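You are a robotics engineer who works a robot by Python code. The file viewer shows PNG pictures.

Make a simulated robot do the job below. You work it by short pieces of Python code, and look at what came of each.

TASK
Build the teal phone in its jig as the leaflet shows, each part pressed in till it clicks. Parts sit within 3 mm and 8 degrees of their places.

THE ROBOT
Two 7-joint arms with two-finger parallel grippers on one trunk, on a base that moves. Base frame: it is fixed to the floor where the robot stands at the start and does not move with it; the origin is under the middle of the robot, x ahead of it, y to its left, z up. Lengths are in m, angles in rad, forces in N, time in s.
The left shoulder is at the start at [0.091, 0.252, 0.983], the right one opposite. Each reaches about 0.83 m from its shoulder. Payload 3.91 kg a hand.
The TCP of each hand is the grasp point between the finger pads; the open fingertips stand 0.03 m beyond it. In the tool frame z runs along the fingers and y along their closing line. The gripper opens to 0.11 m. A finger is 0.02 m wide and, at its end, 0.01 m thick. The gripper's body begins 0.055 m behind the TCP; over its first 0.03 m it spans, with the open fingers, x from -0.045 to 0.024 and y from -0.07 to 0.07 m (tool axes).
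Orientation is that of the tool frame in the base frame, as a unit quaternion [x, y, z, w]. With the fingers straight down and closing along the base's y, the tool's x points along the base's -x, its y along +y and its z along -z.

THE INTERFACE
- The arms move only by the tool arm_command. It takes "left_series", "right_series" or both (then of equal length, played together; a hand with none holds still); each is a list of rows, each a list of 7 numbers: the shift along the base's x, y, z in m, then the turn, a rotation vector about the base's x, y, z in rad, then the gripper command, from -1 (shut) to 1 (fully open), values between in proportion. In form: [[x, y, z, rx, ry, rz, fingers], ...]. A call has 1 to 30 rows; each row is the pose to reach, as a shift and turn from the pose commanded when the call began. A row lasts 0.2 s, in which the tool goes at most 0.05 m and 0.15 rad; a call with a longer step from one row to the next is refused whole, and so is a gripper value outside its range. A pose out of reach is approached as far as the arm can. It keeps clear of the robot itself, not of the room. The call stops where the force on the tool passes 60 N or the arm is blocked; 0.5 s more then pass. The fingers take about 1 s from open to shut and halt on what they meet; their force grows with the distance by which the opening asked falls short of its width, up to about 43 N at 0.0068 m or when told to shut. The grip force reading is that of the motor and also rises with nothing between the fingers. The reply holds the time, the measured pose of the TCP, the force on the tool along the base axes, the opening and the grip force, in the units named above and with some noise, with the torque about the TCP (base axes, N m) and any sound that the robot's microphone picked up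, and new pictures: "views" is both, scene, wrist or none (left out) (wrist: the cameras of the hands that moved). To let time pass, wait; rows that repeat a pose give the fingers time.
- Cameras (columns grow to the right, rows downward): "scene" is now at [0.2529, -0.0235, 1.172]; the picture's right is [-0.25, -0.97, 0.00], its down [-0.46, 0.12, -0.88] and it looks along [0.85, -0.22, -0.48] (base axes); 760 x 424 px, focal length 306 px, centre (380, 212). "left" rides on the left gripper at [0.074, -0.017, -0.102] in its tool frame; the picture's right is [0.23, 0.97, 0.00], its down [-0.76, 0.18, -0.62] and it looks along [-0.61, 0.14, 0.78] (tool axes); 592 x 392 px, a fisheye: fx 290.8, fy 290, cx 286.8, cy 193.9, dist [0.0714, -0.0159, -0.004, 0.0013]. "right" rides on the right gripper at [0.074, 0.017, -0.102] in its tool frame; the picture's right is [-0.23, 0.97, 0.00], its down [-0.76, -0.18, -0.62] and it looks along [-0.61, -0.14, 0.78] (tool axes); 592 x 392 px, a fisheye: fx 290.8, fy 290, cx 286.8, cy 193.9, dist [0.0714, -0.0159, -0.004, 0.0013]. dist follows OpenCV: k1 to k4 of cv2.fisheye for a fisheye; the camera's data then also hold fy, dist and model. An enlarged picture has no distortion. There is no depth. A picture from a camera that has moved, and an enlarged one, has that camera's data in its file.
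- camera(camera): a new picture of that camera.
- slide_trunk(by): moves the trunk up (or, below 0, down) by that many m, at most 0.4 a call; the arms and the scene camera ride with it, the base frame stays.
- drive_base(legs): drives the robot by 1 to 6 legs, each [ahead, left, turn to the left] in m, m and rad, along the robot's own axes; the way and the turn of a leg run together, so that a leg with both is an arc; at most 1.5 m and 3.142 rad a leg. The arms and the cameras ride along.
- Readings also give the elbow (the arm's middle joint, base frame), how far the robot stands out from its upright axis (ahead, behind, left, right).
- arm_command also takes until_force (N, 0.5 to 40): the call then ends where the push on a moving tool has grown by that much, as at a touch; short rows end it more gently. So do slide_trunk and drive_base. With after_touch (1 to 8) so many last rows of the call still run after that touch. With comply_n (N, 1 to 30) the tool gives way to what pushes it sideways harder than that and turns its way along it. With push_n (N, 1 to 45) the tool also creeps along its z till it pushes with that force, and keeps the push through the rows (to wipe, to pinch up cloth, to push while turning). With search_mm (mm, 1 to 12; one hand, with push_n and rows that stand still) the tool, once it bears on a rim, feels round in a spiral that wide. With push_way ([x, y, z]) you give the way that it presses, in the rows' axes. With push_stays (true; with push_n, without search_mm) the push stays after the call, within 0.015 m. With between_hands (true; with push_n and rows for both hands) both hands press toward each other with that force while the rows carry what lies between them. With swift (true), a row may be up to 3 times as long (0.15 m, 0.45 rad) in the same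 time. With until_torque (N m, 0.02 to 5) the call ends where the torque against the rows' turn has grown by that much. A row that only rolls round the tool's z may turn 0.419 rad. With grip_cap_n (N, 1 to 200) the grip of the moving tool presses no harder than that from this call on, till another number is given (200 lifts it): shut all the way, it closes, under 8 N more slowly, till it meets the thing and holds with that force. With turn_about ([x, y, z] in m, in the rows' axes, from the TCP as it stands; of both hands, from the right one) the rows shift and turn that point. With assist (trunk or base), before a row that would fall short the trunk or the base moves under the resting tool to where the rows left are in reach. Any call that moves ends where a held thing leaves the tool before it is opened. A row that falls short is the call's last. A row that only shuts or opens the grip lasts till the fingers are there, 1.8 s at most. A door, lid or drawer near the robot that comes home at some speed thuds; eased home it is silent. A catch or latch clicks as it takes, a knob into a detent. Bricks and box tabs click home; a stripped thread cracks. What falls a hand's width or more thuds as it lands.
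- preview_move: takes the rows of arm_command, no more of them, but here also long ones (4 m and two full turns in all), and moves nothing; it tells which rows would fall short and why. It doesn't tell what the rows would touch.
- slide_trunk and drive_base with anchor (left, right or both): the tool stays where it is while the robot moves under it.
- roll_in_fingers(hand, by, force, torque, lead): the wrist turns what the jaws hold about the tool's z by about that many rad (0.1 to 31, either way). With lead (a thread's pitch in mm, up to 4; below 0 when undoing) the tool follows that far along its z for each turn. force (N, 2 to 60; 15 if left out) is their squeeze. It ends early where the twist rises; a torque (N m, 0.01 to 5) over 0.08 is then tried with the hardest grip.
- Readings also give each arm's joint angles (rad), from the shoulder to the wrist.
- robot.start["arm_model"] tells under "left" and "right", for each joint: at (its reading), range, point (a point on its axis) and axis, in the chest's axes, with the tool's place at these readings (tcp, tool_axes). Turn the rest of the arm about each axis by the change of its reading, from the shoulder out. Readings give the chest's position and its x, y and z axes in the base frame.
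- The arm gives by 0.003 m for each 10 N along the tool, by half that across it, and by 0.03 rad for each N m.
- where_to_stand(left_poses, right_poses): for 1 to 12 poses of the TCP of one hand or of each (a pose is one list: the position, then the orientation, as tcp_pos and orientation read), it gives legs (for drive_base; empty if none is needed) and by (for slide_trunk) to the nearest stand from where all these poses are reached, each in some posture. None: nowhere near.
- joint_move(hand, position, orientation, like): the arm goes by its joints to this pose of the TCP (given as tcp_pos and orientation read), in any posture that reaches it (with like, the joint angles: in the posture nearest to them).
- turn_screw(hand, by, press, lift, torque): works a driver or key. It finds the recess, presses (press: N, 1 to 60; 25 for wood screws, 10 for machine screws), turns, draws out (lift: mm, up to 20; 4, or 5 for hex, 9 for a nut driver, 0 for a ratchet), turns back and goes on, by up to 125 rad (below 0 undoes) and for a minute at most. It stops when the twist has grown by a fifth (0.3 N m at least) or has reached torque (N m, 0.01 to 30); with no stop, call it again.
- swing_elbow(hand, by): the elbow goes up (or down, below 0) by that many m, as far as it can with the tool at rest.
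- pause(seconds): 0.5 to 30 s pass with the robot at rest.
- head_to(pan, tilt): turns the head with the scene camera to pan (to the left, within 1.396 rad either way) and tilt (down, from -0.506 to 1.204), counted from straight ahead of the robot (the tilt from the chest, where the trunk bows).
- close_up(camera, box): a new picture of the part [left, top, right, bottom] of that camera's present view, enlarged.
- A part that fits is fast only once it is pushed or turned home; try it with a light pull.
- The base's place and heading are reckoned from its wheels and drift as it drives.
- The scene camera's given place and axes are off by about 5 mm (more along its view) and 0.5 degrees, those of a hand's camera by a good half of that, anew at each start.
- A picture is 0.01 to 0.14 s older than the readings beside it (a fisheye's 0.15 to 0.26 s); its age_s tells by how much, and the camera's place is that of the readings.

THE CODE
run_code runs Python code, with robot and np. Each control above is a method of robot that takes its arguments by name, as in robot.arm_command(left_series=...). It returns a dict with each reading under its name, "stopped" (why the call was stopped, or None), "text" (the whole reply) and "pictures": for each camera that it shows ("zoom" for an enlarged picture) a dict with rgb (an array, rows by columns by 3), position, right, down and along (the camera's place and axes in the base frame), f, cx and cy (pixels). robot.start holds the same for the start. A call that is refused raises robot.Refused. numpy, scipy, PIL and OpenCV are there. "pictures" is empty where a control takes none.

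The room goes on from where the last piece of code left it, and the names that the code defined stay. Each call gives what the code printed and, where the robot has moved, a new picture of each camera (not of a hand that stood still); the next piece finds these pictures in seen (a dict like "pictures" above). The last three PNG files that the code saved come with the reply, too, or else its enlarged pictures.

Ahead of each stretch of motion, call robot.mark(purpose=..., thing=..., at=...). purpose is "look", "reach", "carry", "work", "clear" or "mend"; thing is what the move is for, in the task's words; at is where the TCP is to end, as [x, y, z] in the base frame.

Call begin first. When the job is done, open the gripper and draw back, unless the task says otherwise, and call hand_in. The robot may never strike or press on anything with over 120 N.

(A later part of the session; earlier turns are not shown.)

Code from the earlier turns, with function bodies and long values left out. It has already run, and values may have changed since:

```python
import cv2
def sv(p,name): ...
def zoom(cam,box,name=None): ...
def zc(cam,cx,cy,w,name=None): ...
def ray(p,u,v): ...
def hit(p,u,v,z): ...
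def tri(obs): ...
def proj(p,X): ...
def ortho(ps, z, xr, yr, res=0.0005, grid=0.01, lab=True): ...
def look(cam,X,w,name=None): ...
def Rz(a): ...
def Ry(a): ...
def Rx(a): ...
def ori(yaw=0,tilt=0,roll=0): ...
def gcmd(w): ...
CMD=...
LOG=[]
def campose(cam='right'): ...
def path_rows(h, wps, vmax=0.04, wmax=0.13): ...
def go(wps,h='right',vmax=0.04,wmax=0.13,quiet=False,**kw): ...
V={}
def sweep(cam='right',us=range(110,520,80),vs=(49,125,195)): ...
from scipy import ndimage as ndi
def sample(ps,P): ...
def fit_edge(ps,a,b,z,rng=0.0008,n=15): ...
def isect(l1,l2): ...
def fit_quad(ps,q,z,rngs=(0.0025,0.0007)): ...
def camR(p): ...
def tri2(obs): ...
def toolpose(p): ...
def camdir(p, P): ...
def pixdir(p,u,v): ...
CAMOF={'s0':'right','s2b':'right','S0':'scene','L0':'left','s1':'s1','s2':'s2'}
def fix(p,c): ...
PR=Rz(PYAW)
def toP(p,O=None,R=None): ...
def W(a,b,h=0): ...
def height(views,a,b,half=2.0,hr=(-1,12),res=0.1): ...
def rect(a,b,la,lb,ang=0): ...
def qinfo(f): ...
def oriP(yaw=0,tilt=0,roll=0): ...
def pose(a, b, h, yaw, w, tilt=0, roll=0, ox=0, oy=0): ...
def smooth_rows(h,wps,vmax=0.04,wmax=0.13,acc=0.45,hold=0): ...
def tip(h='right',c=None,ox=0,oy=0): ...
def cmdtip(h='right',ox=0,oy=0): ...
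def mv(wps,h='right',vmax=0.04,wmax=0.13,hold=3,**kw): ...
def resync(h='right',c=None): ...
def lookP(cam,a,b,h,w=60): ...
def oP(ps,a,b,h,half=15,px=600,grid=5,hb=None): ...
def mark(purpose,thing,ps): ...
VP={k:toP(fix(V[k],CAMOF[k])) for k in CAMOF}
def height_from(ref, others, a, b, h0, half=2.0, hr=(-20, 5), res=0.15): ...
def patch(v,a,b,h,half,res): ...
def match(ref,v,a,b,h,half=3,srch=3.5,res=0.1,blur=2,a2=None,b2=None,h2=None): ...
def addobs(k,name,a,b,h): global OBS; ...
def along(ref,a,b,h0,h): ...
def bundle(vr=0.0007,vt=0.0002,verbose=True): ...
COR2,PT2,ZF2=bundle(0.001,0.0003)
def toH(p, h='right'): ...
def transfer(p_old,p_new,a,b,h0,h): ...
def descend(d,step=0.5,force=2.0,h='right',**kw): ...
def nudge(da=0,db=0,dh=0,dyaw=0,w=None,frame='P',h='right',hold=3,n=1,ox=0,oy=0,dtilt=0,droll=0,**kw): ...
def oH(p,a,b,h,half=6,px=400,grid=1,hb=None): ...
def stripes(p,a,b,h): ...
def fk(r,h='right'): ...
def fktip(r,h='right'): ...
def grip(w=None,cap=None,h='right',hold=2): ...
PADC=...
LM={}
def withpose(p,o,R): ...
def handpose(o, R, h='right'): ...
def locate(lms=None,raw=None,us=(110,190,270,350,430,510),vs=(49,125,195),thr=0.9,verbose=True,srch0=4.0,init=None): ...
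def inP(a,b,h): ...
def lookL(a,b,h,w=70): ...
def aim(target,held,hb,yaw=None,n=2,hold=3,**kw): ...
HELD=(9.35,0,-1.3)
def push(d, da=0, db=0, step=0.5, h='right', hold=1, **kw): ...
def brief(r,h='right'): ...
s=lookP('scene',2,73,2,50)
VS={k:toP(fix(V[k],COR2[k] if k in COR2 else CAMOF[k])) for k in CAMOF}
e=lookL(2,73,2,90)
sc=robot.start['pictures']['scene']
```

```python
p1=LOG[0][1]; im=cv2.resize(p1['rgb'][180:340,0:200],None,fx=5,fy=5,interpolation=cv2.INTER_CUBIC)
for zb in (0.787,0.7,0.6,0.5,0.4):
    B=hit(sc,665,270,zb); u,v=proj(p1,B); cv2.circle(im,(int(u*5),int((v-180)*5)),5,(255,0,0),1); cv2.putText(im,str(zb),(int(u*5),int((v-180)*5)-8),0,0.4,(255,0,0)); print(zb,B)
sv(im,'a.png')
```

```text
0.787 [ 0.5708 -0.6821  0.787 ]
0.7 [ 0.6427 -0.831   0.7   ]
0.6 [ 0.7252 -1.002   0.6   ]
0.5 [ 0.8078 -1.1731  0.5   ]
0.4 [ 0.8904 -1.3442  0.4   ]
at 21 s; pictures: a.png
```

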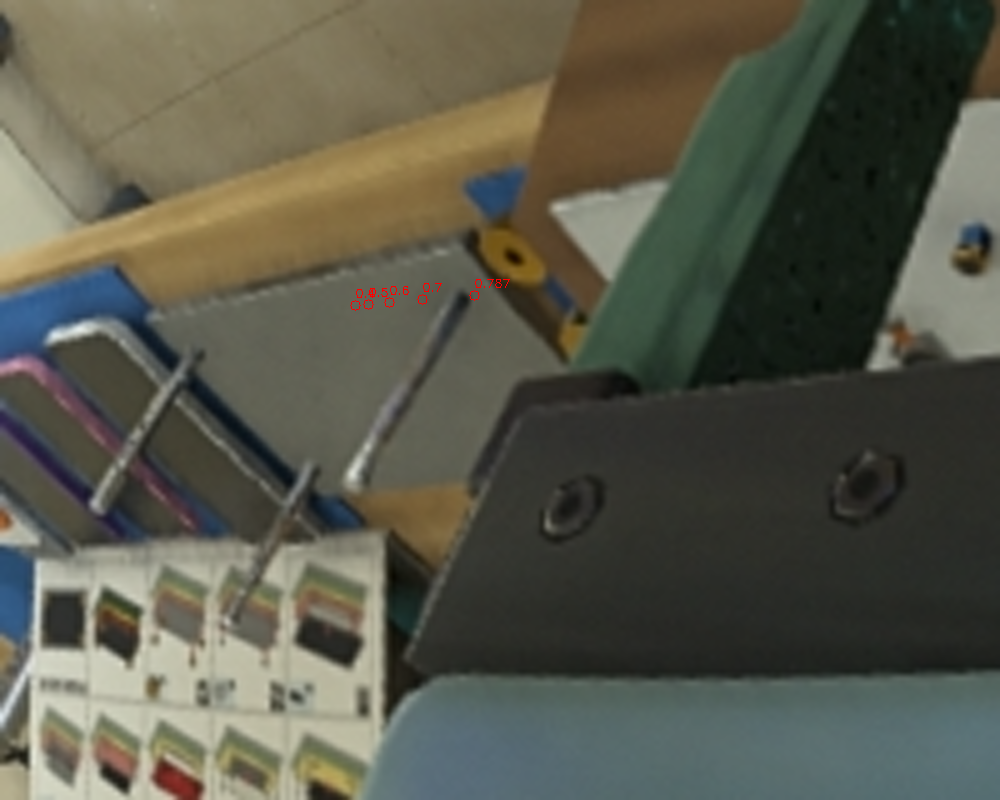

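```python
scP=toP(fix(sc,'scene')); p1P=toP(fix(LOG[0][1],COR2['s1'])); p2P=toP(fix(LOG[1][1],COR2['s2'])); p0P=toP(fix(robot.start['pictures']['right'],COR2['s0']))
print(tri([(scP,665,270),(p1P,463/5-0.4,180+294/5-0.4)]))
Tt,_=tri([(scP,699,214),(p1P,353/5-0.4,180+486/5-0.4)]); print(Tt,_)
ims=[]
for p in (scP,p1P,p2P,p0P):
    u,v=proj(p,Tt); im=cv2.resize(cv2.getRectSubPix(p['rgb'],(60,60),(float(u),float(v))),None,fx=6,fy=6,interpolation=cv2.INTER_CUBIC); cv2.circle(im,(180,180),6,(255,0,0)); ims.append(im)
sv(np.hstack(ims),'a.png')
_=zc('scene',570,340,280,'b.png')
```

```text
(array([ 0.1541, -0.4549, -0.0543]), [2.52, 2.52])
[ 0.0432 -0.2291  0.1607] [19.65, 19.65]
at 21 s; pictures: a.png, b.png
```

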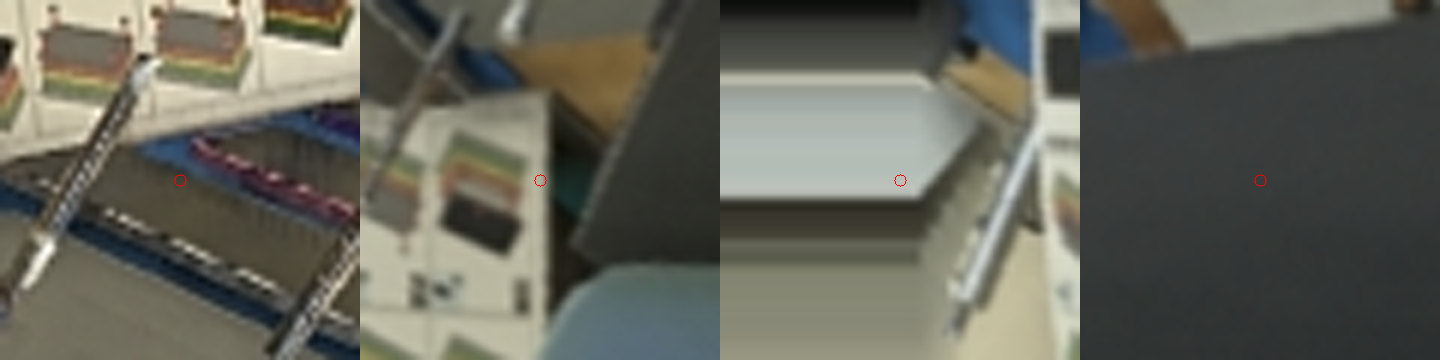

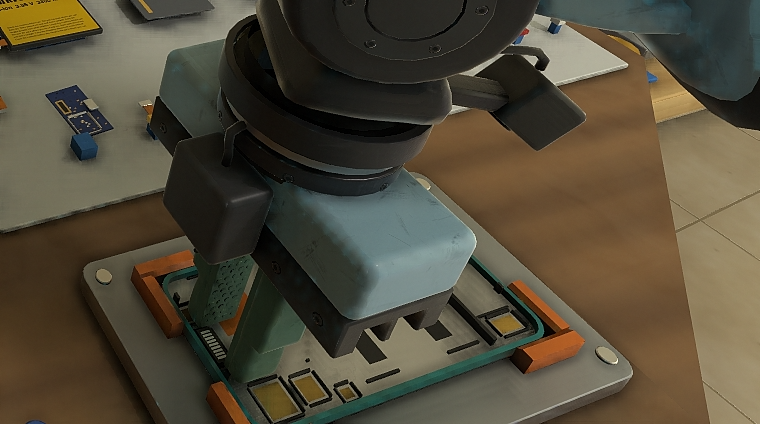

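```python
ims=[]
for p,box in ((scP,(600,190,760,320)),(p1P,(0,200,160,330)),(p2P,(0,230,160,360))):
    im=cv2.resize(p['rgb'][box[1]:box[3],box[0]:box[2]],None,fx=3,fy=3,interpolation=cv2.INTER_CUBIC)
    for hb,col in ((-0.02,(255,0,0)),(-0.05,(0,255,0)),(-0.08,(0,128,255))):
        B=hit(scP,665,270,hb); o,d=ray(scP,699,214); T=o+d*np.linalg.norm((B-o)[:2])/np.linalg.norm(d[:2])
        if p is scP: print(B,T)
        for X in (B,T):
            u,v=proj(p,X); cv2.circle(im,(int((u-box[0]+.5)*3),int((v-box[1]+.5)*3)),3,col,1)
    ims.append(im)
sv(np.hstack(ims),'a.png')
```

```text
[ 0.1313 -0.3975 -0.02  ] [ 0.1299 -0.3981  0.1098]
[ 0.1539 -0.4503 -0.05  ] [ 0.1524 -0.4509  0.0897]
[ 0.1766 -0.5031 -0.08  ] [ 0.175  -0.5038  0.0696]
at 21 s; pictures: a.png
```

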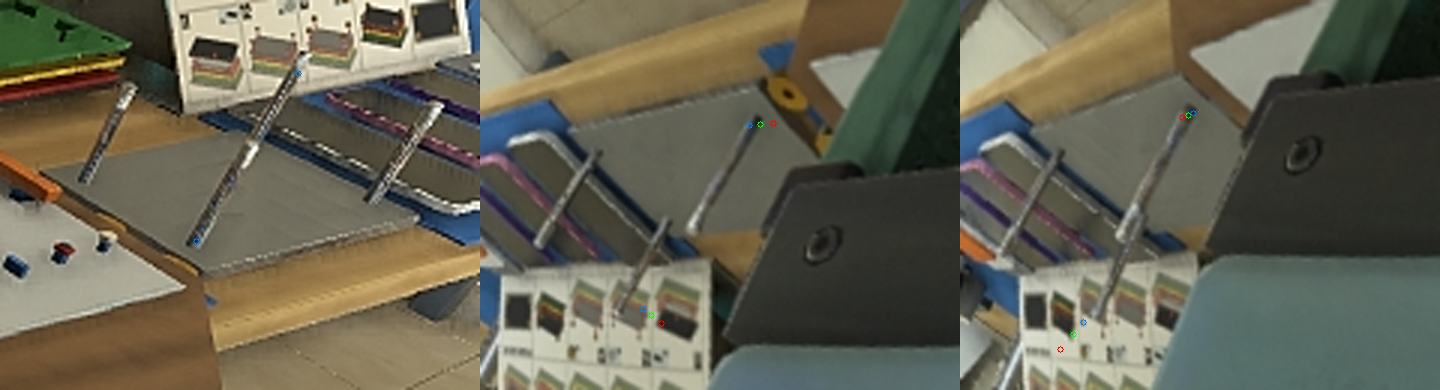

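```python
def here(dh=0,w=None,da=0,db=0,h='right'):
    c=CMD[h]; return (c['p']+PR@np.array([da,db,dh])/1e3,c['R'],c['g'] if w is None else gcmd(w/1e3))
def release(w,thing,hold=0):
    mark('clear',thing,here(15)); return grip(w,hold=hold)
release(20,'earpiece speaker')
tgt=pose(136.3,-279.5,3,90,17,ox=-9.2); mark('reach','front camera',tgt)
r=mv([here(18),pose(125,-265,20,90,17,ox=-9.2),tgt])
e=lookP('right',136.3,-279.5,-2,80); s=lookP('scene',136.3,-279.5,-2,50)
V['s4']=sweep(vs=(49,125,195))
sv(np.hstack([oH(e,8,0,-5,12,600,2),oP(s,136.3,-279.5,-2,12,600,2)]),'a.png')
sv(ortho(toP(fix(V['s4'],'right')),-0.005,(0.09,0.25),(-0.37,-0.14),res=0.00018,grid=0.01),'b.png')
```

```text
t 22.5 F [-0.07, -1.0, -0.33] T [-0.01, 0.0, 0.02] w 0.0191 gf 0.0
t 25.9 F [0.14, -0.13, -0.14] T [0.03, -0.05, -0.03] w 0.0191 gf 0.1
   tip [ 136.68 -287.41    3.59] [90.12  0.03 -0.12] cmd [ 136.3 -288.7    3. ]
at 26 s; pictures: scene, right, a.png, b.png
```

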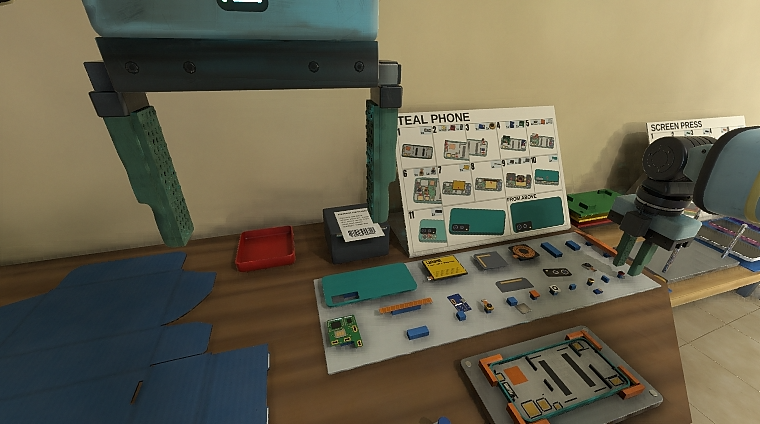

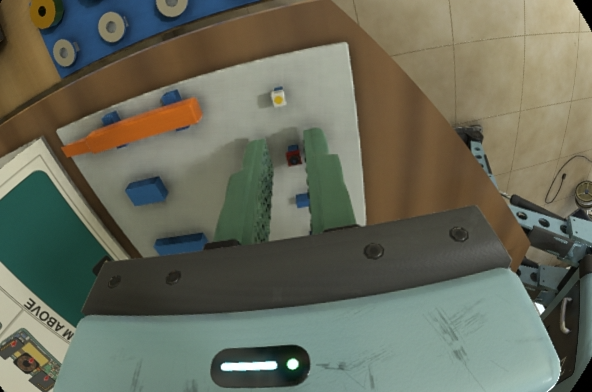

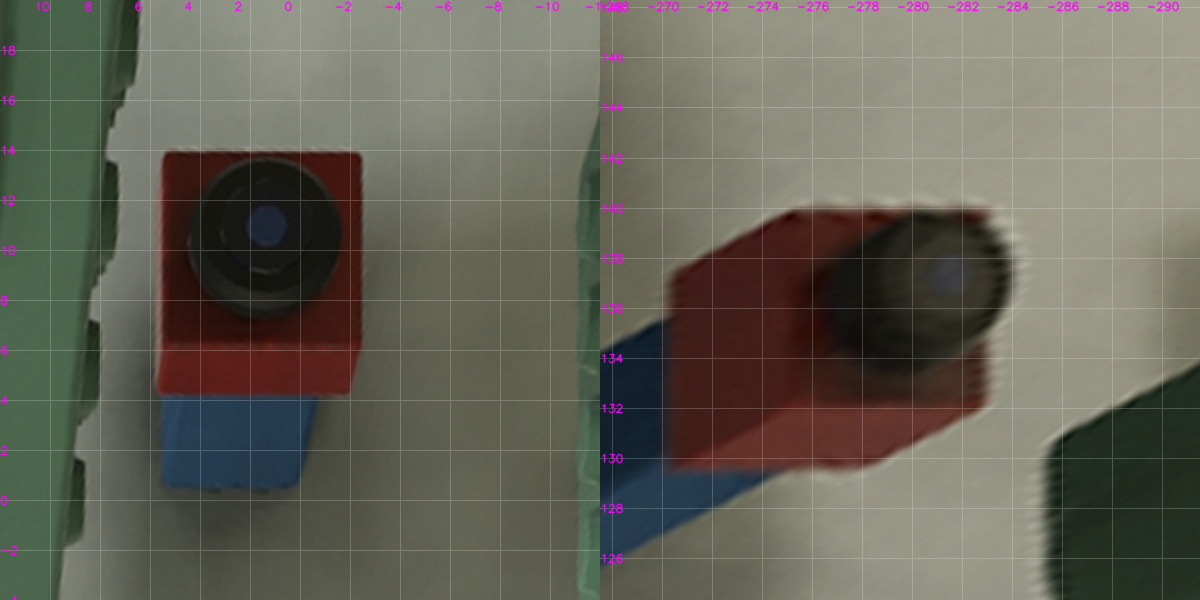

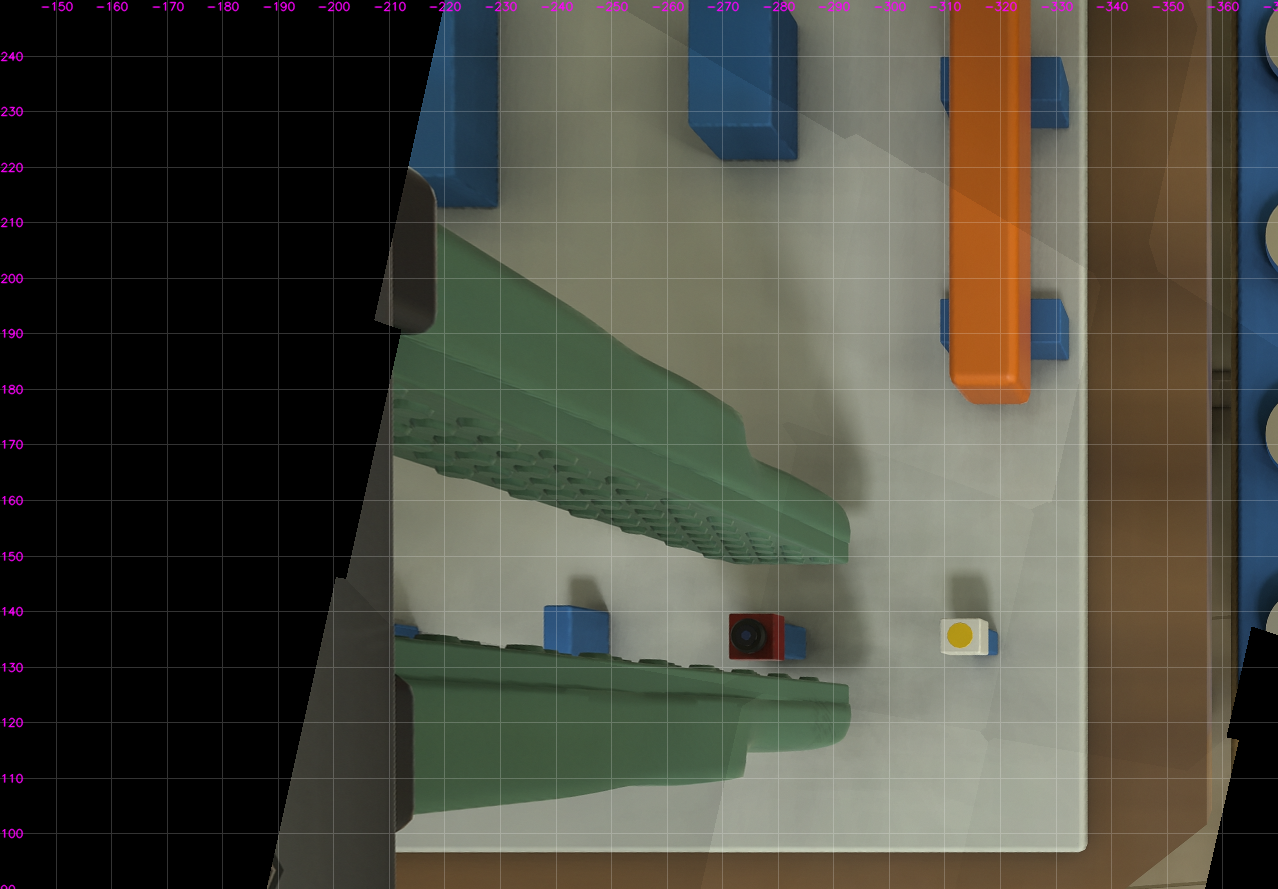

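```python
r=nudge(0.0,1.6,-5.5,frame='H',w=14,n=2)
e=lookP('right',136.3,-279.5,-2,80); s=lookP('scene',136.3,-279.5,-2,50)
sv(np.hstack([oH(e,8,0,1.5,10,600,2),oP(s,136.3,-279.5,-2,12,600,2)]),'a.png')
```

```text
t 27.0 F [-0.12, 0.12, 0.04] T [-0.01, -0.01, 0.03] w 0.0151 gf 0.0
   tip [ 134.52 -289.31   -2.77] [90.11  0.16 -0.17] cmd [ 134.7 -288.7   -2.5]
at 27 s; pictures: scene, right, a.png
```

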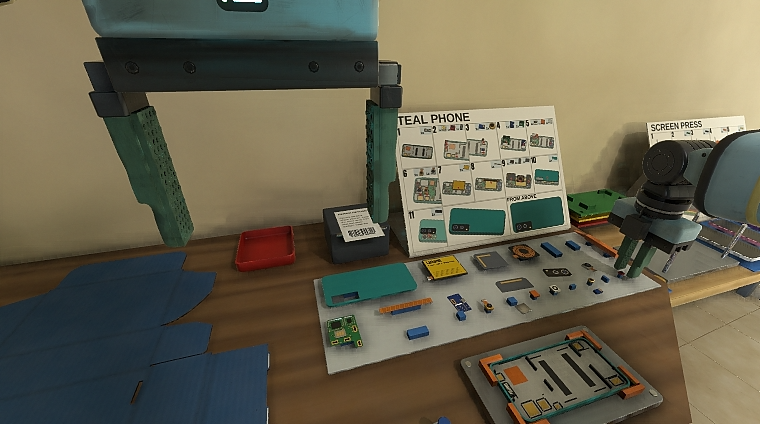

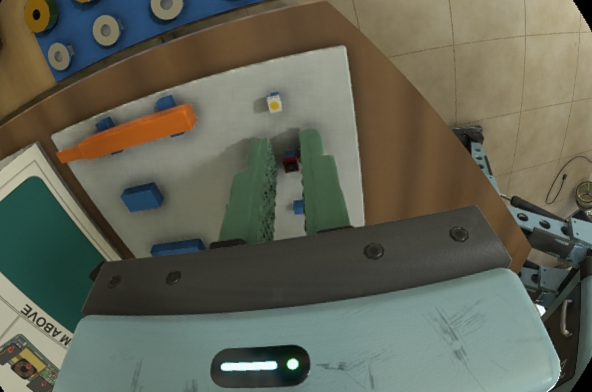

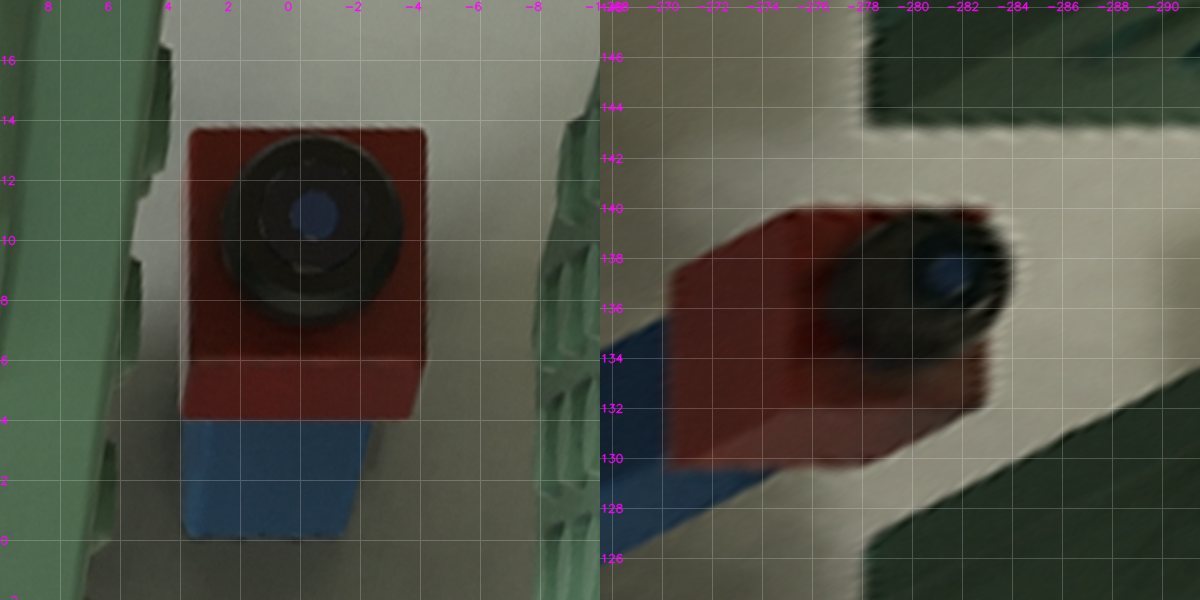

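```python
r=nudge(0.5,-0.1,-0.4,frame='H',w=0,hold=6,grip_cap_n=6)
e=lookP('right',136.3,-279.5,-2,80); s=lookP('scene',136.3,-279.5,-2,50)
sv(np.hstack([oH(e,8,0,1.5,10,600,2),oP(s,136.3,-279.5,-2,12,600,2)]),'a.png')
if 7.3<r['right_grip_width']*1e3<8.2 and r['right_grasp_force']>3:
    tgt=pose(19.06+0.9,72.8+1.5,7.5,90,0,ox=-9.3); mark('carry','front camera',tgt)
    r=mv([here(20),pose(24,60,22,90,0,ox=-9.3),tgt])
    for i in range(4): LM.pop('ear%d'%i)
    cur=locate(); print('part',inP(9.3,0,-1.7))
    e=lookL(19,73,9,90); s=lookP('scene',19,73,6,50)
    sv(np.hstack([oH(e,8,0,1.5,10,600,2),oP(s,19,70,0,16,600,2)]),'b.png')
```

```text
t 29.0 F [0.15, 0.08, -0.12] T [0.0, 0.0, 0.0] w 0.0074 gf 6.5
   tip [ 135.67 -287.99   -2.03] [90.17  0.05 -0.12] cmd [ 134.8 -288.2   -2.9]
t 32.3 F [-0.18, -0.04, -0.05] T [0.03, -0.01, -0.02] w 0.0074 gf 6.2
   tip [20.45 66.1   8.77] [90.14  0.13 -0.12] cmd [19.96 65.    7.5 ]
located 12 med err 0.047 max 0.12 tip [19.2  64.96  7.99] [90.13  0.16 -0.23] tip-cmd [-0.76 -0.04  0.49]
part [19.1864 74.2561  6.2619]
at 32 s; pictures: scene, right, a.png, b.png
```

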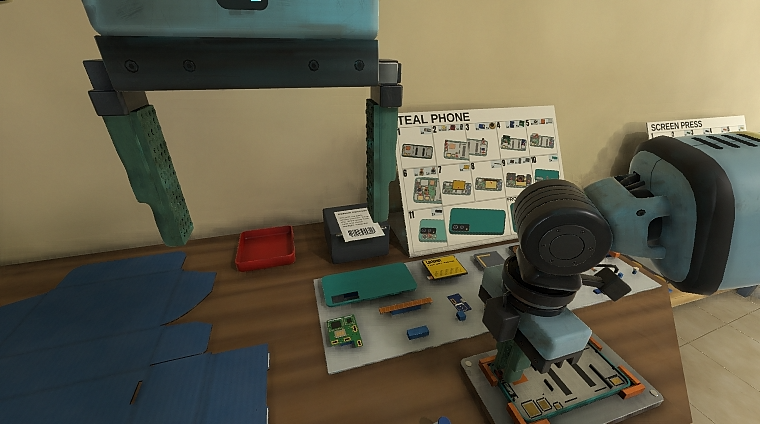

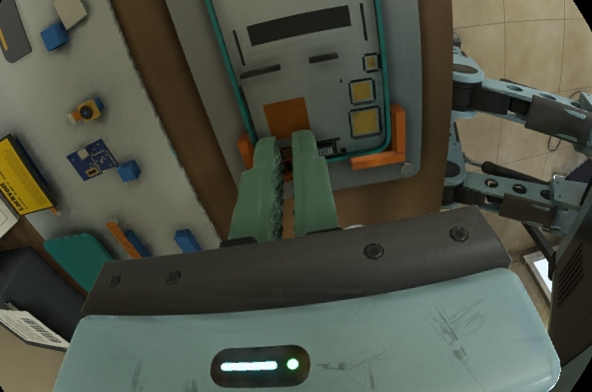

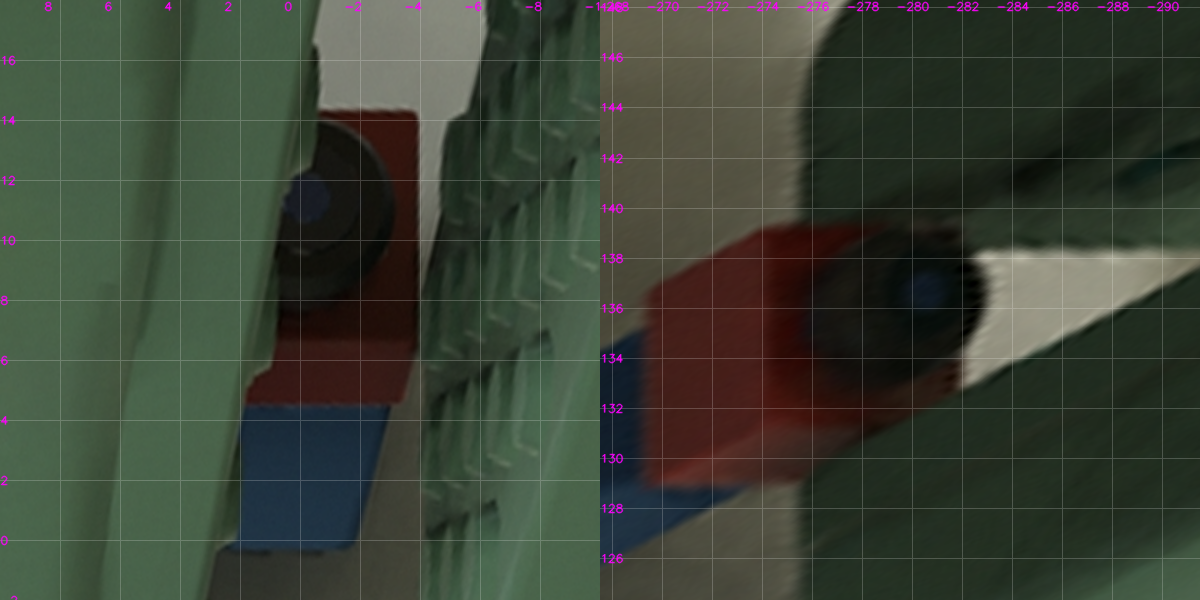

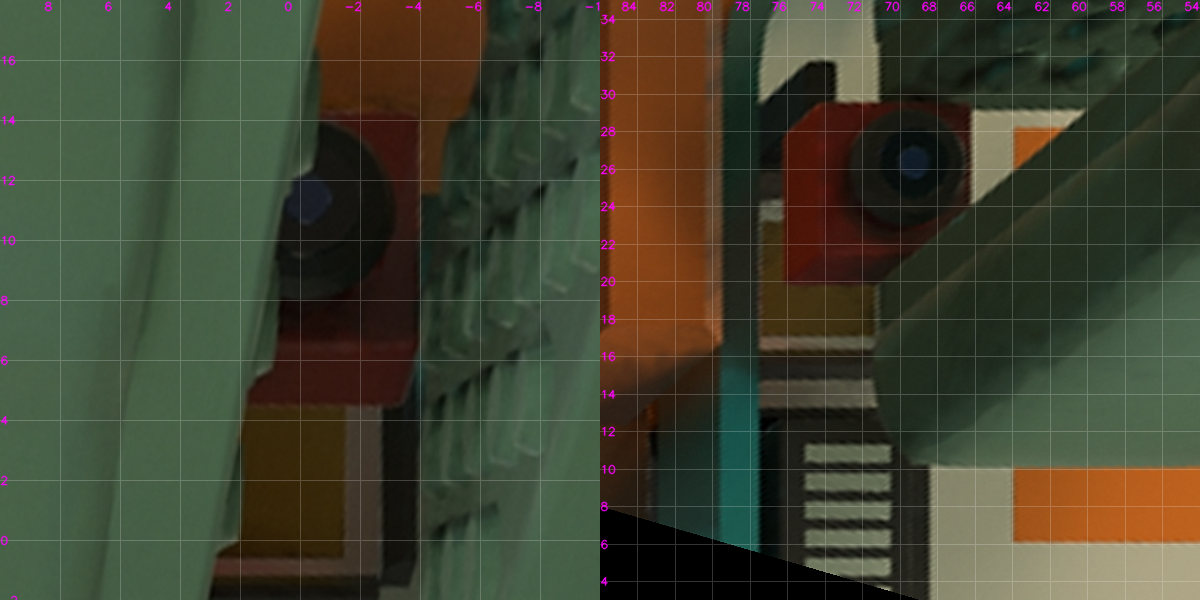

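```python
HELD=(9.9,0,-1.2)
r=aim(PADC['fcam'],HELD,2.6)
cur=locate(); print('part',inP(*HELD))
def sceneL(a,b,h,w=63):
    s=lookP('scene',a,b,h,w); S=[]
    H_,W_=s['rgb'].shape[:2]
    for u in range(70,W_-60,62):
        for v in range(65,H_-60,49):
            c=hit(s,u,v,0)*1e3; T=patch(VP['S0'],c[0],c[1],0,3,0.15)
            if np.isnan(T).any(): continue
            g=ndi.gaussian_filter(T,(2,2,0)); gx,gy=np.gradient(g,axis=(0,1)); ev=np.linalg.eigvalsh([[np.mean(gx*gx),np.mean(gx*gy)],[np.mean(gx*gy),np.mean(gy*gy)]])
            if ev[0]<1.0: continue
            m=match(VP['S0'],s,c[0],c[1],0,half=3,srch=3.5,res=0.15,blur=1.5)
            if m and m[2]>0.9: S.append(m[:2])
    S=np.array(S)
    if len(S):
        cnt=[(np.linalg.norm(S-x,axis=1)<0.25).sum() for x in S]; k=np.linalg.norm(S-S[np.argmax(cnt)],axis=1)<0.3; d=S[k].mean(0)
        print('scene shift',d.round(2),k.sum(),len(S)); s=dict(s); s['position']=s['position']-np.array([d[0],d[1],0])/1e3
    else: print('scene not matched')
    return s
def stereo(e,s,a,b,h,half=1.2):
    # feature near (a,b,h) as seen by the hand camera
    for srch in (2.5,0.8):
        m=match(e,s,a,b,h,half=half,srch=srch,res=0.06,blur=2)
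        if m is None: return None
        X,er=tri2([(e['position'],np.array([a,b,h])/1e3),(s['position'],np.array([a+m[0],b+m[1],h])/1e3)]); X=X*1e3
        a,b,h=along(e,a,b,h,X[2])
    return X.round(2),er,round(m[2],2)
e=lookL(19,73,6,90); s=sceneL(19,70,3)
L=inP(9.9,0,3.6)
sv(np.hstack([oP(e,19,72.8,L[2],8,600,1),oP(s,19,72.8,L[2],8,600,1)]),'a.png'); print(L)
```

```text
step [-0.12 -2.06 -4.16] 0
t 33.4 F [0.16, 0.51, 0.87] T [0.03, 0.02, -0.03] w 0.0074 gf 6.6
   tip [19.7  64.4   3.26] [90.12 -0.04 -0.04] cmd [19.84 62.94  3.34]
located 10 med err 0.036 max 0.07 tip [18.87 63.01  3.46] [90.09 -0.02 -0.15] tip-cmd [-0.97  0.07  0.12]
part [18.8533 72.9125  2.2611]
scene shift [1.18 1.33] 1 3
[18.8403 72.9106  7.0611]
at 33 s; pictures: scene, right, a.png
```

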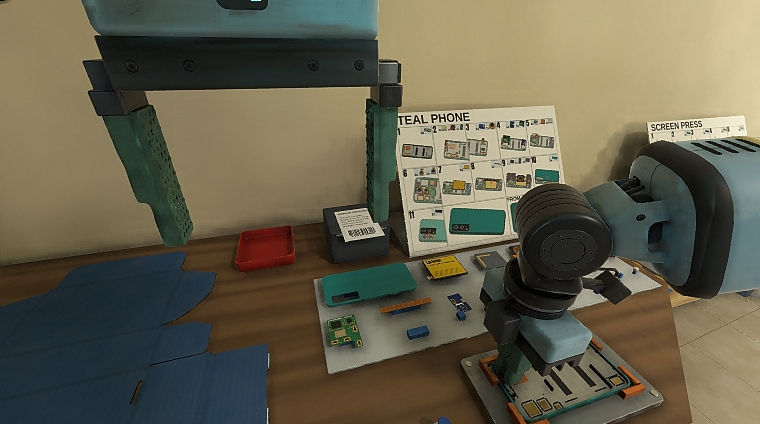

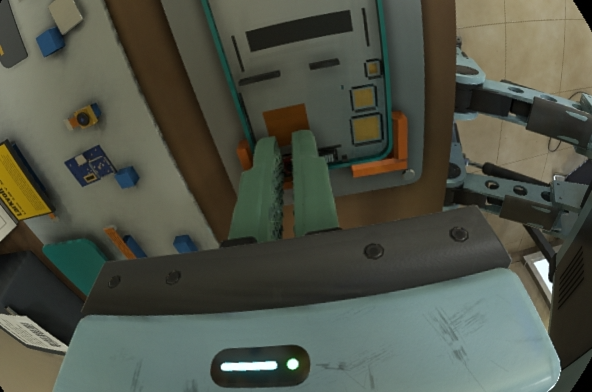

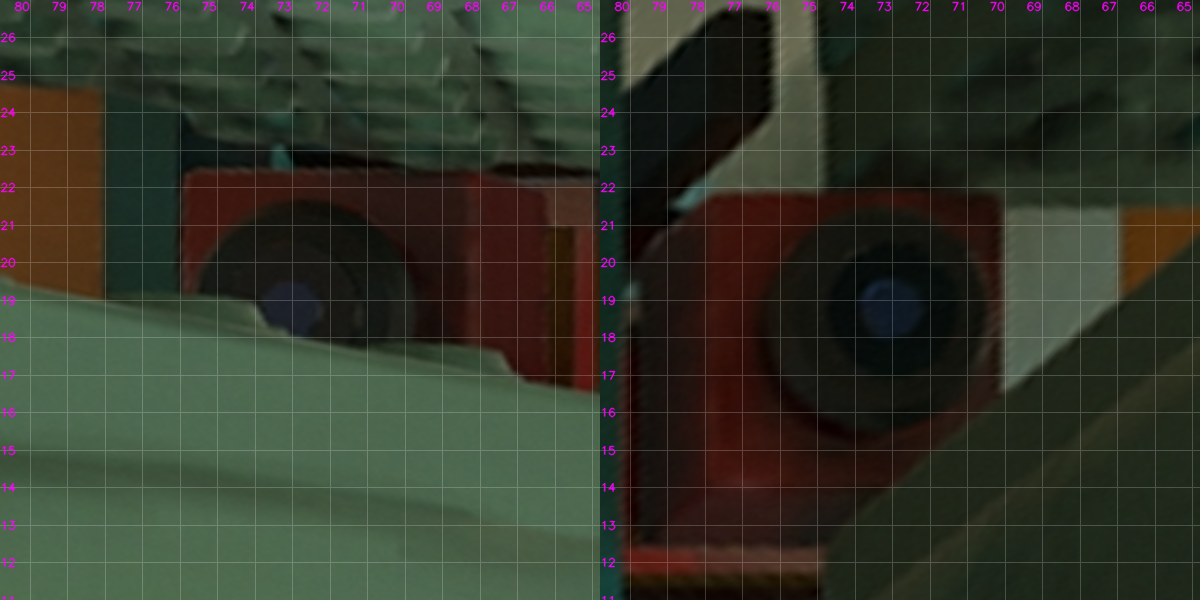

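```python
r=nudge(0.28,-0.3,-0.4)
cur=locate(); p=inP(*HELD); print('part',p)
if abs(p[0]-19.1)<0.3 and abs(p[1]-72.65)<0.35:
    grip(11.5,hold=3)
e=lookL(19,73,4,90); s=sceneL(19,70,3)
sv(np.hstack([oP(e,19,72.8,4.8,8,600,1),oP(s,19,72.8,4.8,8,600,1)]),'a.png')
```

```text
t 34.3 F [-0.77, 1.62, 2.52] T [0.04, 0.06, -0.01] w 0.0075 gf 7.2
   tip [20.58 63.39  2.9 ] [90.07  0.07  0.03] cmd [20.12 62.64  2.94]
located 9 med err 0.043 max 0.06 tip [19.04 62.84  3.26] [90.1   0.01 -0.08] tip-cmd [-1.08  0.2   0.32]
part [19.0249 72.7392  2.0529]
t 35.3 F [-0.25, 0.63, 1.19] T [0.02, 0.06, 0.01] w 0.0116 gf 0.1
scene shift [0.07 1.19] 1 2
at 35 s; pictures: scene, right, a.png
```

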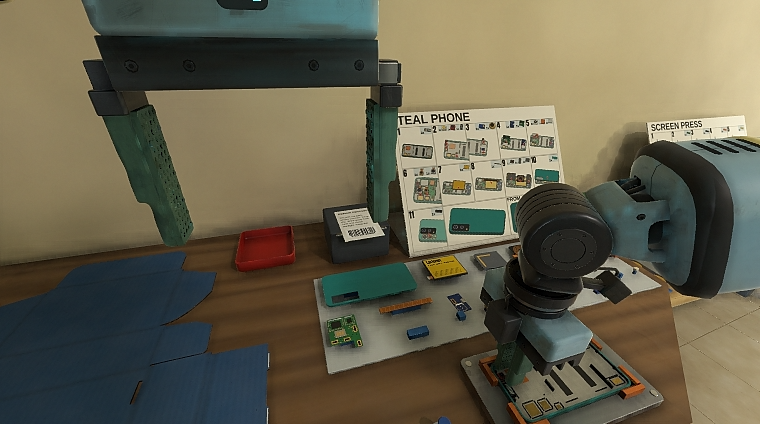

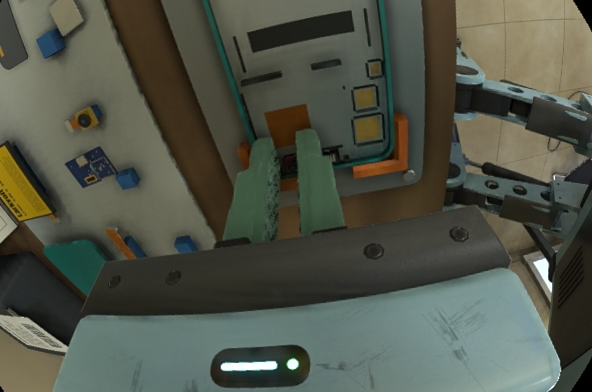

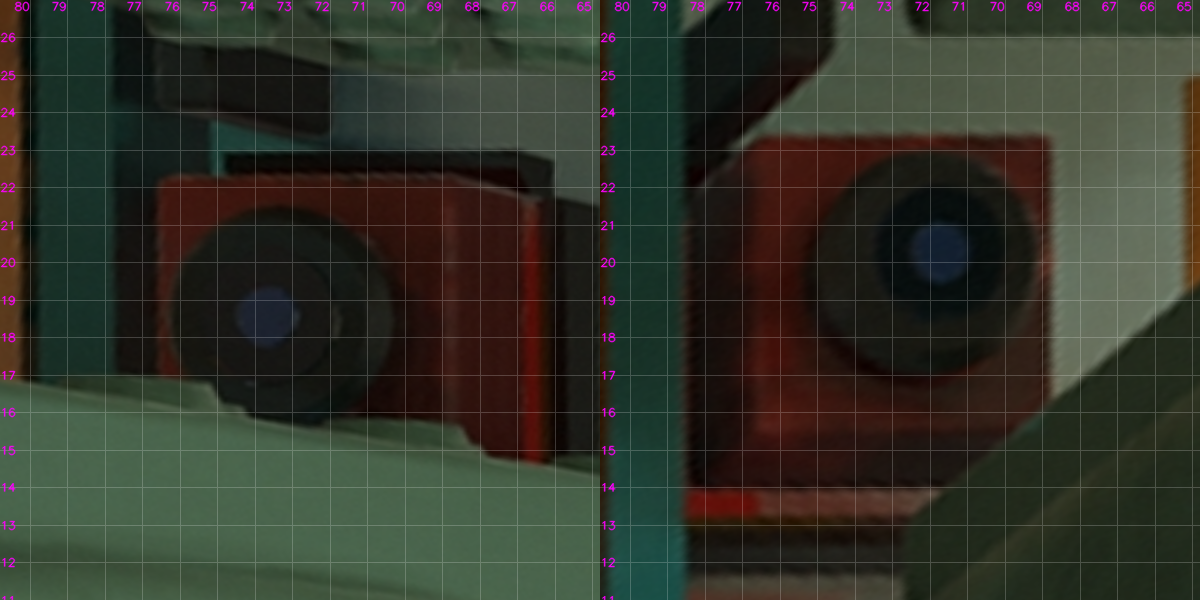

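```python
def rowsP(lst,h='right',**kw):
    # rows of (da,db,dh,w) in mm from the commanded pose
    rows=[[float(x) for x in PR@np.array(q[:3])/1e3]+[0,0,0,CMD[h]['g'] if q[3] is None else gcmd(q[3]/1e3)] for q in lst]
    r=robot.arm_command(**{h+'_series':rows},**kw)
    CMD[h]['p']=CMD[h]['p']+rows[-1][:3]; CMD[h]['g']=rows[-1][6]
    LOG.append((r,campose(h),dict(CMD[h]),h)); brief(r,h); print('   fk',*fktip(r,h),'cmd',cmdtip(h))
    if r['stopped']: resync(h)
    return r
mark('work','front camera',pose(19.06,74,4.8,90,0,ox=-10))
r=rowsP([(0,0.4,2.5,11.5),(0,0.9,4.3,11.5),(0,0.9,4.3,0),(0,0.9,4.3,0),(0,0.9,4.3,0)])
cur=locate()
e=lookL(19,73,4,90); s=sceneL(19,70,3)
sv(np.hstack([oP(e,19,72.8,4.8,8,600,1),oP(s,19,72.8,4.8,8,600,1)]),'a.png')
```

```text
t 36.9 F [-0.16, -0.13, 0.15] T [-0.03, 0.03, 0.01] w 0.0 gf 0.1
   fk [20.11 63.62  8.21] [90.06 -0.07 -0.09] cmd [20.12 63.54  7.24]
located 12 med err 0.038 max 0.12 tip [19.69 62.45  7.04] [89.84 -0.02 -0.13] tip-cmd [-0.43 -1.09 -0.2 ]
scene shift [0.5  1.03] 4 6
at 37 s; pictures: scene, right, a.png
```

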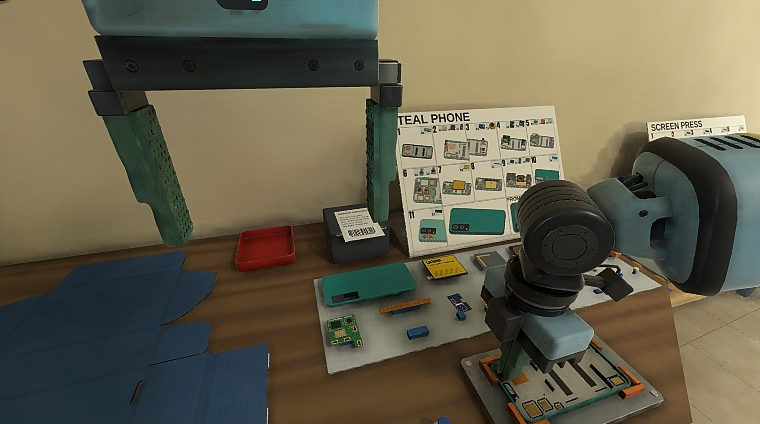

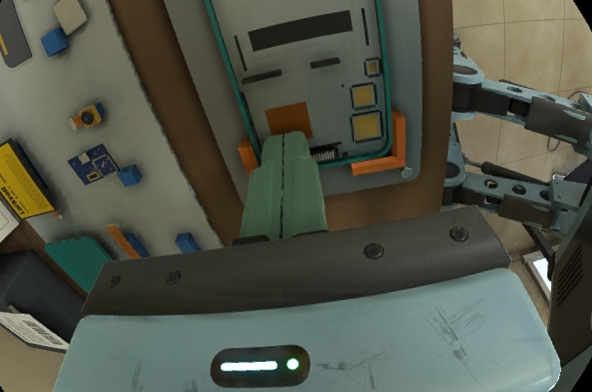

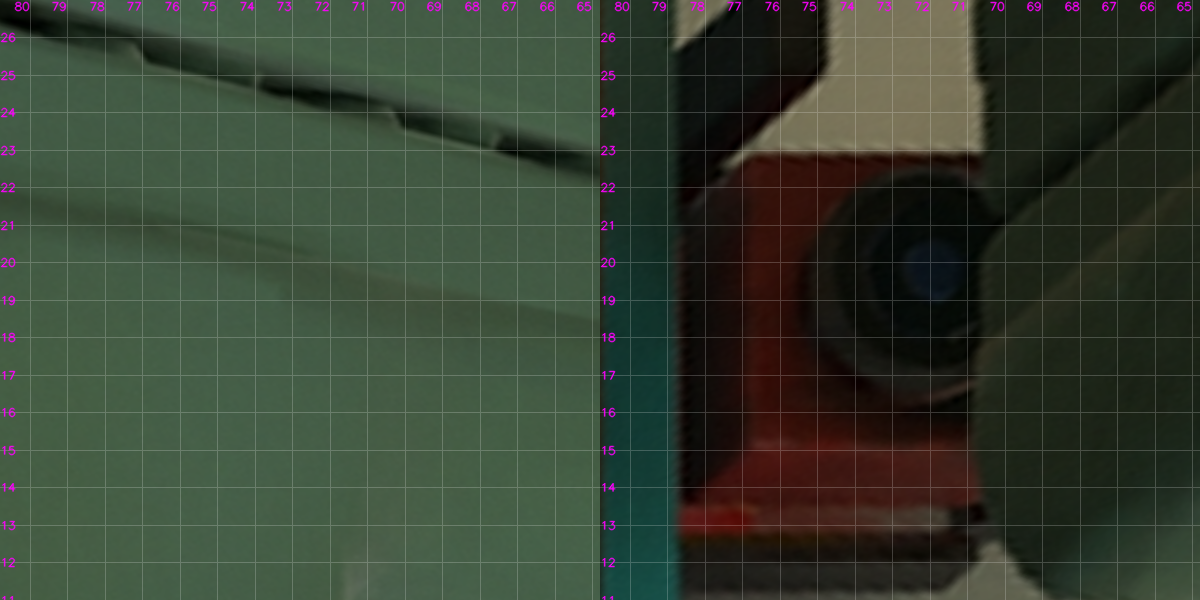

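```python
r=rowsP([(-0.6,1.7,0,None),(-0.6,1.7,-0.2,None)]+[(-0.6,1.7,-d,None) for d in (0.8,1.5,2.2,2.9,3.5,4.1,4.1,4.1,4.1)])
cur=locate(); s=sceneL(19,70,3)
sv(np.hstack([oP(s,19,72.8,4.8,8,600,1)]),'a.png')
```

```text
t 39.2 F [-0.27, -0.96, 4.49] T [0.02, 0.0, 0.0] w 0.0 gf 0.0
   > heard: snap
   fk [19.01 66.29  5.52] [90.05 -0.06 -0.09] cmd [19.52 65.24  3.14]
located 12 med err 0.042 max 0.12 tip [18.92 64.97  4.8 ] [89.85 -0.   -0.21] tip-cmd [-0.6  -0.27  1.66]
scene shift [0.58 1.02] 3 4
at 39 s; pictures: scene, a.png
```

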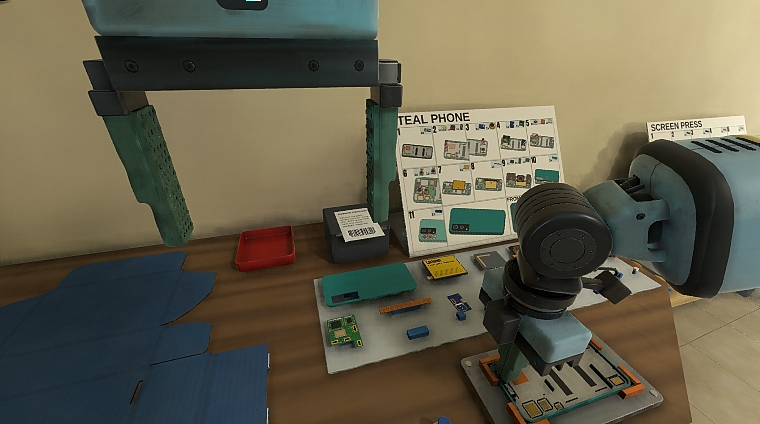

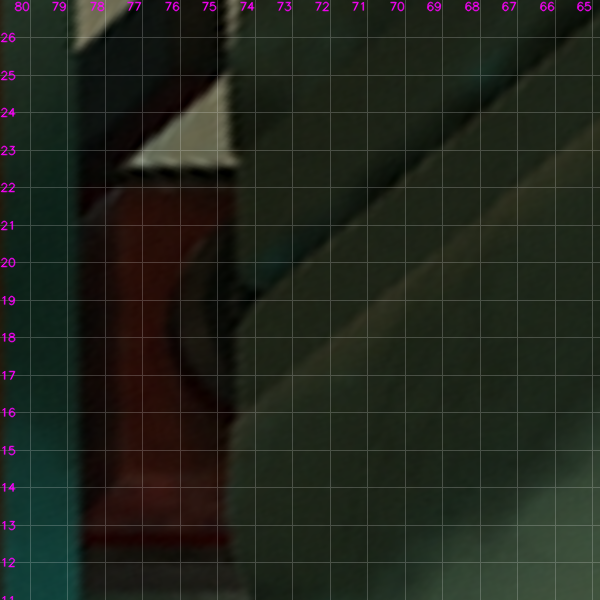

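```python
for i in range(4): LM.pop('fcam%d'%i)
tgt=pose(134.8,-315,3.5,0,16,tilt=-10,ox=7); mark('reach','flash',tgt)
r=mv([here(18),pose(125,-300,20,3,16,tilt=-10,ox=7),tgt])
def toG(p,h='right'):
    # level hand frame: origin mid fingertips, axes of the phone frame
    raw=p.get('raw',p); t,R=toolpose(raw)
    return toP(fix(raw,h),t+R@np.array([0,0,0.03]),PR)
def oG(p,a,b,h,half=10,px=600,grid=2,hb=None): return oP(toG(p),a,b,h,half,px,grid,hb)
e=lookP('right',135,-315,0,80); s=lookP('scene',135,-315,0,50)
sv(np.hstack([oG(e,-7,0,-4.6),oP(s,137,-318,0,14,600,2)]),'a.png'); print(toG(e)['position'],fktip(r))
```

```text
t 43.1 F [0.04, 0.01, -0.08] T [0.02, -0.03, 0.02] w 0.0152 gf 0.0
   tip [ 142.75 -314.02    5.15] [ 0.25 -9.84  0.18] cmd [ 141.69 -315.      4.72]
[-0.0978  0.0165  0.1205] (array([ 142.48, -313.37,    6.18]), array([ 0.1 , -9.91,  0.21]))
at 43 s; pictures: scene, right, a.png
```

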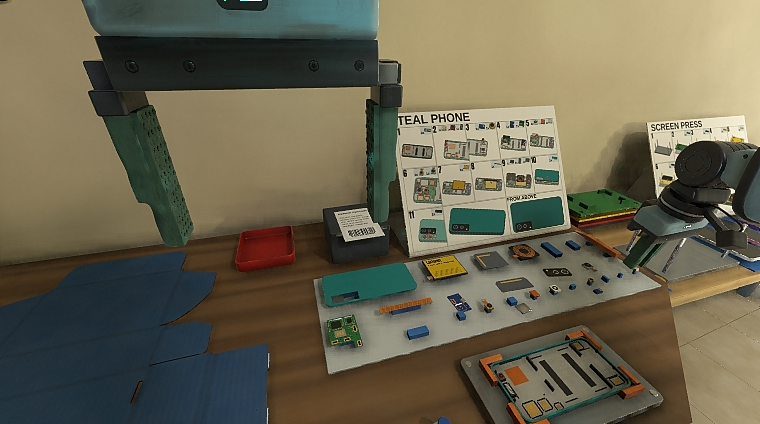

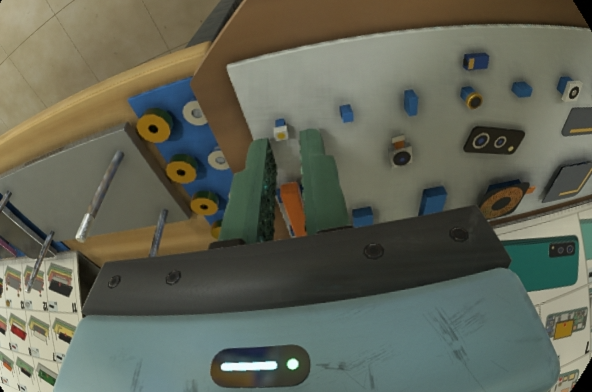

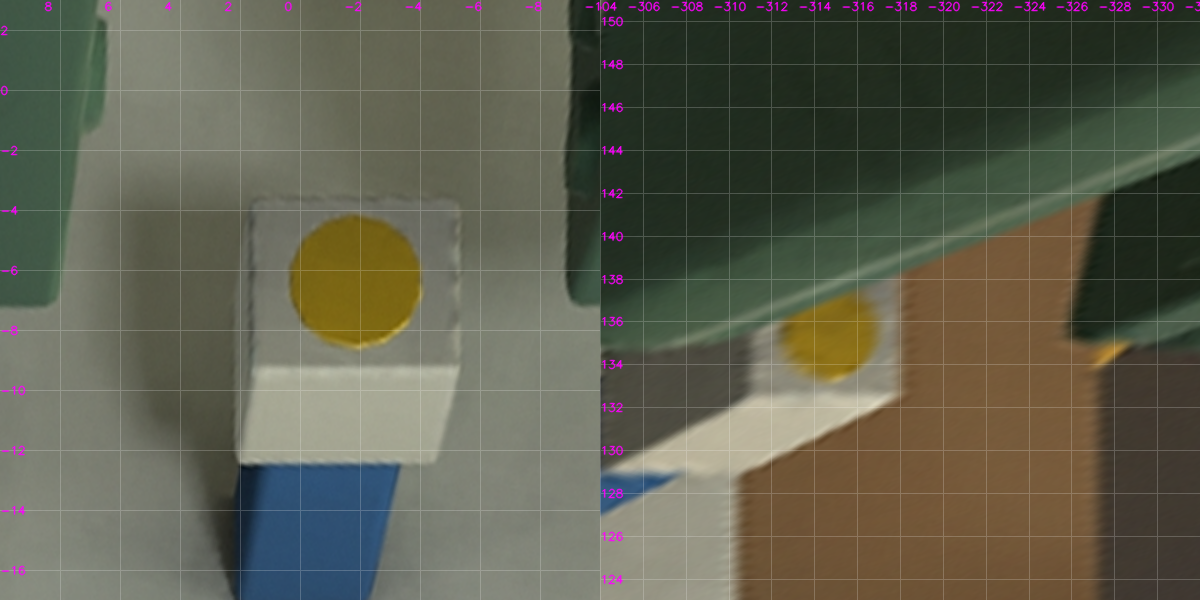

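```python
V['s5']=sweep(us=(350,430,510,543),vs=(49,125,195))
r=rowsP([(0.2,-1.85,-2.5,13),(0.2,-1.85,-5.5,12),(0.2,-1.85,-5.5,12)])
r=grip(None,6)
e=lookP('right',135,-315,0,80); e_=oG(e,-7,0,0.9)
if 6.0<r['right_grip_width']*1e3<7.2 and r['right_grasp_force']>3:
    tgt=pose(-30.97+0.7,28.93+0.5,9.5,0,0,tilt=-10,ox=6.7); mark('carry','flash',tgt)
    r=mv([here(20),pose(-24,18,24,0,0,tilt=-10,ox=6.7),tgt])
    HELD=tuple(Ry(10)@np.array([-6.55,0,-3.7]))
    cur=locate(); print('part',inP(*HELD))
    e=lookL(-31,29,9,90); s=sceneL(-25,32,3)
    hh=inP(*HELD)[2]+4.6
    sv(np.hstack([e_,oG(e,-7,0,0.9)]),'a.png')
    sv(np.hstack([oP(e,-31,29,hh,10,600,1),oP(s,-31,29,hh,10,600,1)]),'b.png')
else: sv(e_,'a.png')
```

```text
t 44.0 F [-0.5, -0.5, -0.4] T [0.02, 0.0, 0.01] w 0.0112 gf 0.0
   fk [ 142.96 -315.14    0.9 ] [ 0.19 -9.9   0.14] cmd [ 141.89 -316.85   -0.78]
t 45.0 F [-0.05, -0.06, 0.32] T [0.02, 0.02, -0.03] w 0.0063 gf 7.0
t 48.5 F [0.14, -0.07, -0.24] T [-0.01, 0.03, -0.01] w 0.0064 gf 7.6
   tip [-24.97  30.37   9.5 ] [  0.23 -10.05  -0.14] cmd [-23.67  29.43  10.66]
located 10 med err 0.02 max 0.17 tip [-24.31  30.18   9.69] [-0.1  -9.98  0.02] tip-cmd [-0.64  0.75 -0.97]
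part [-30.8627  30.1933   5.9939]
scene shift [0.3  0.89] 3 3
at 49 s; pictures: scene, right, a.png, b.png
```

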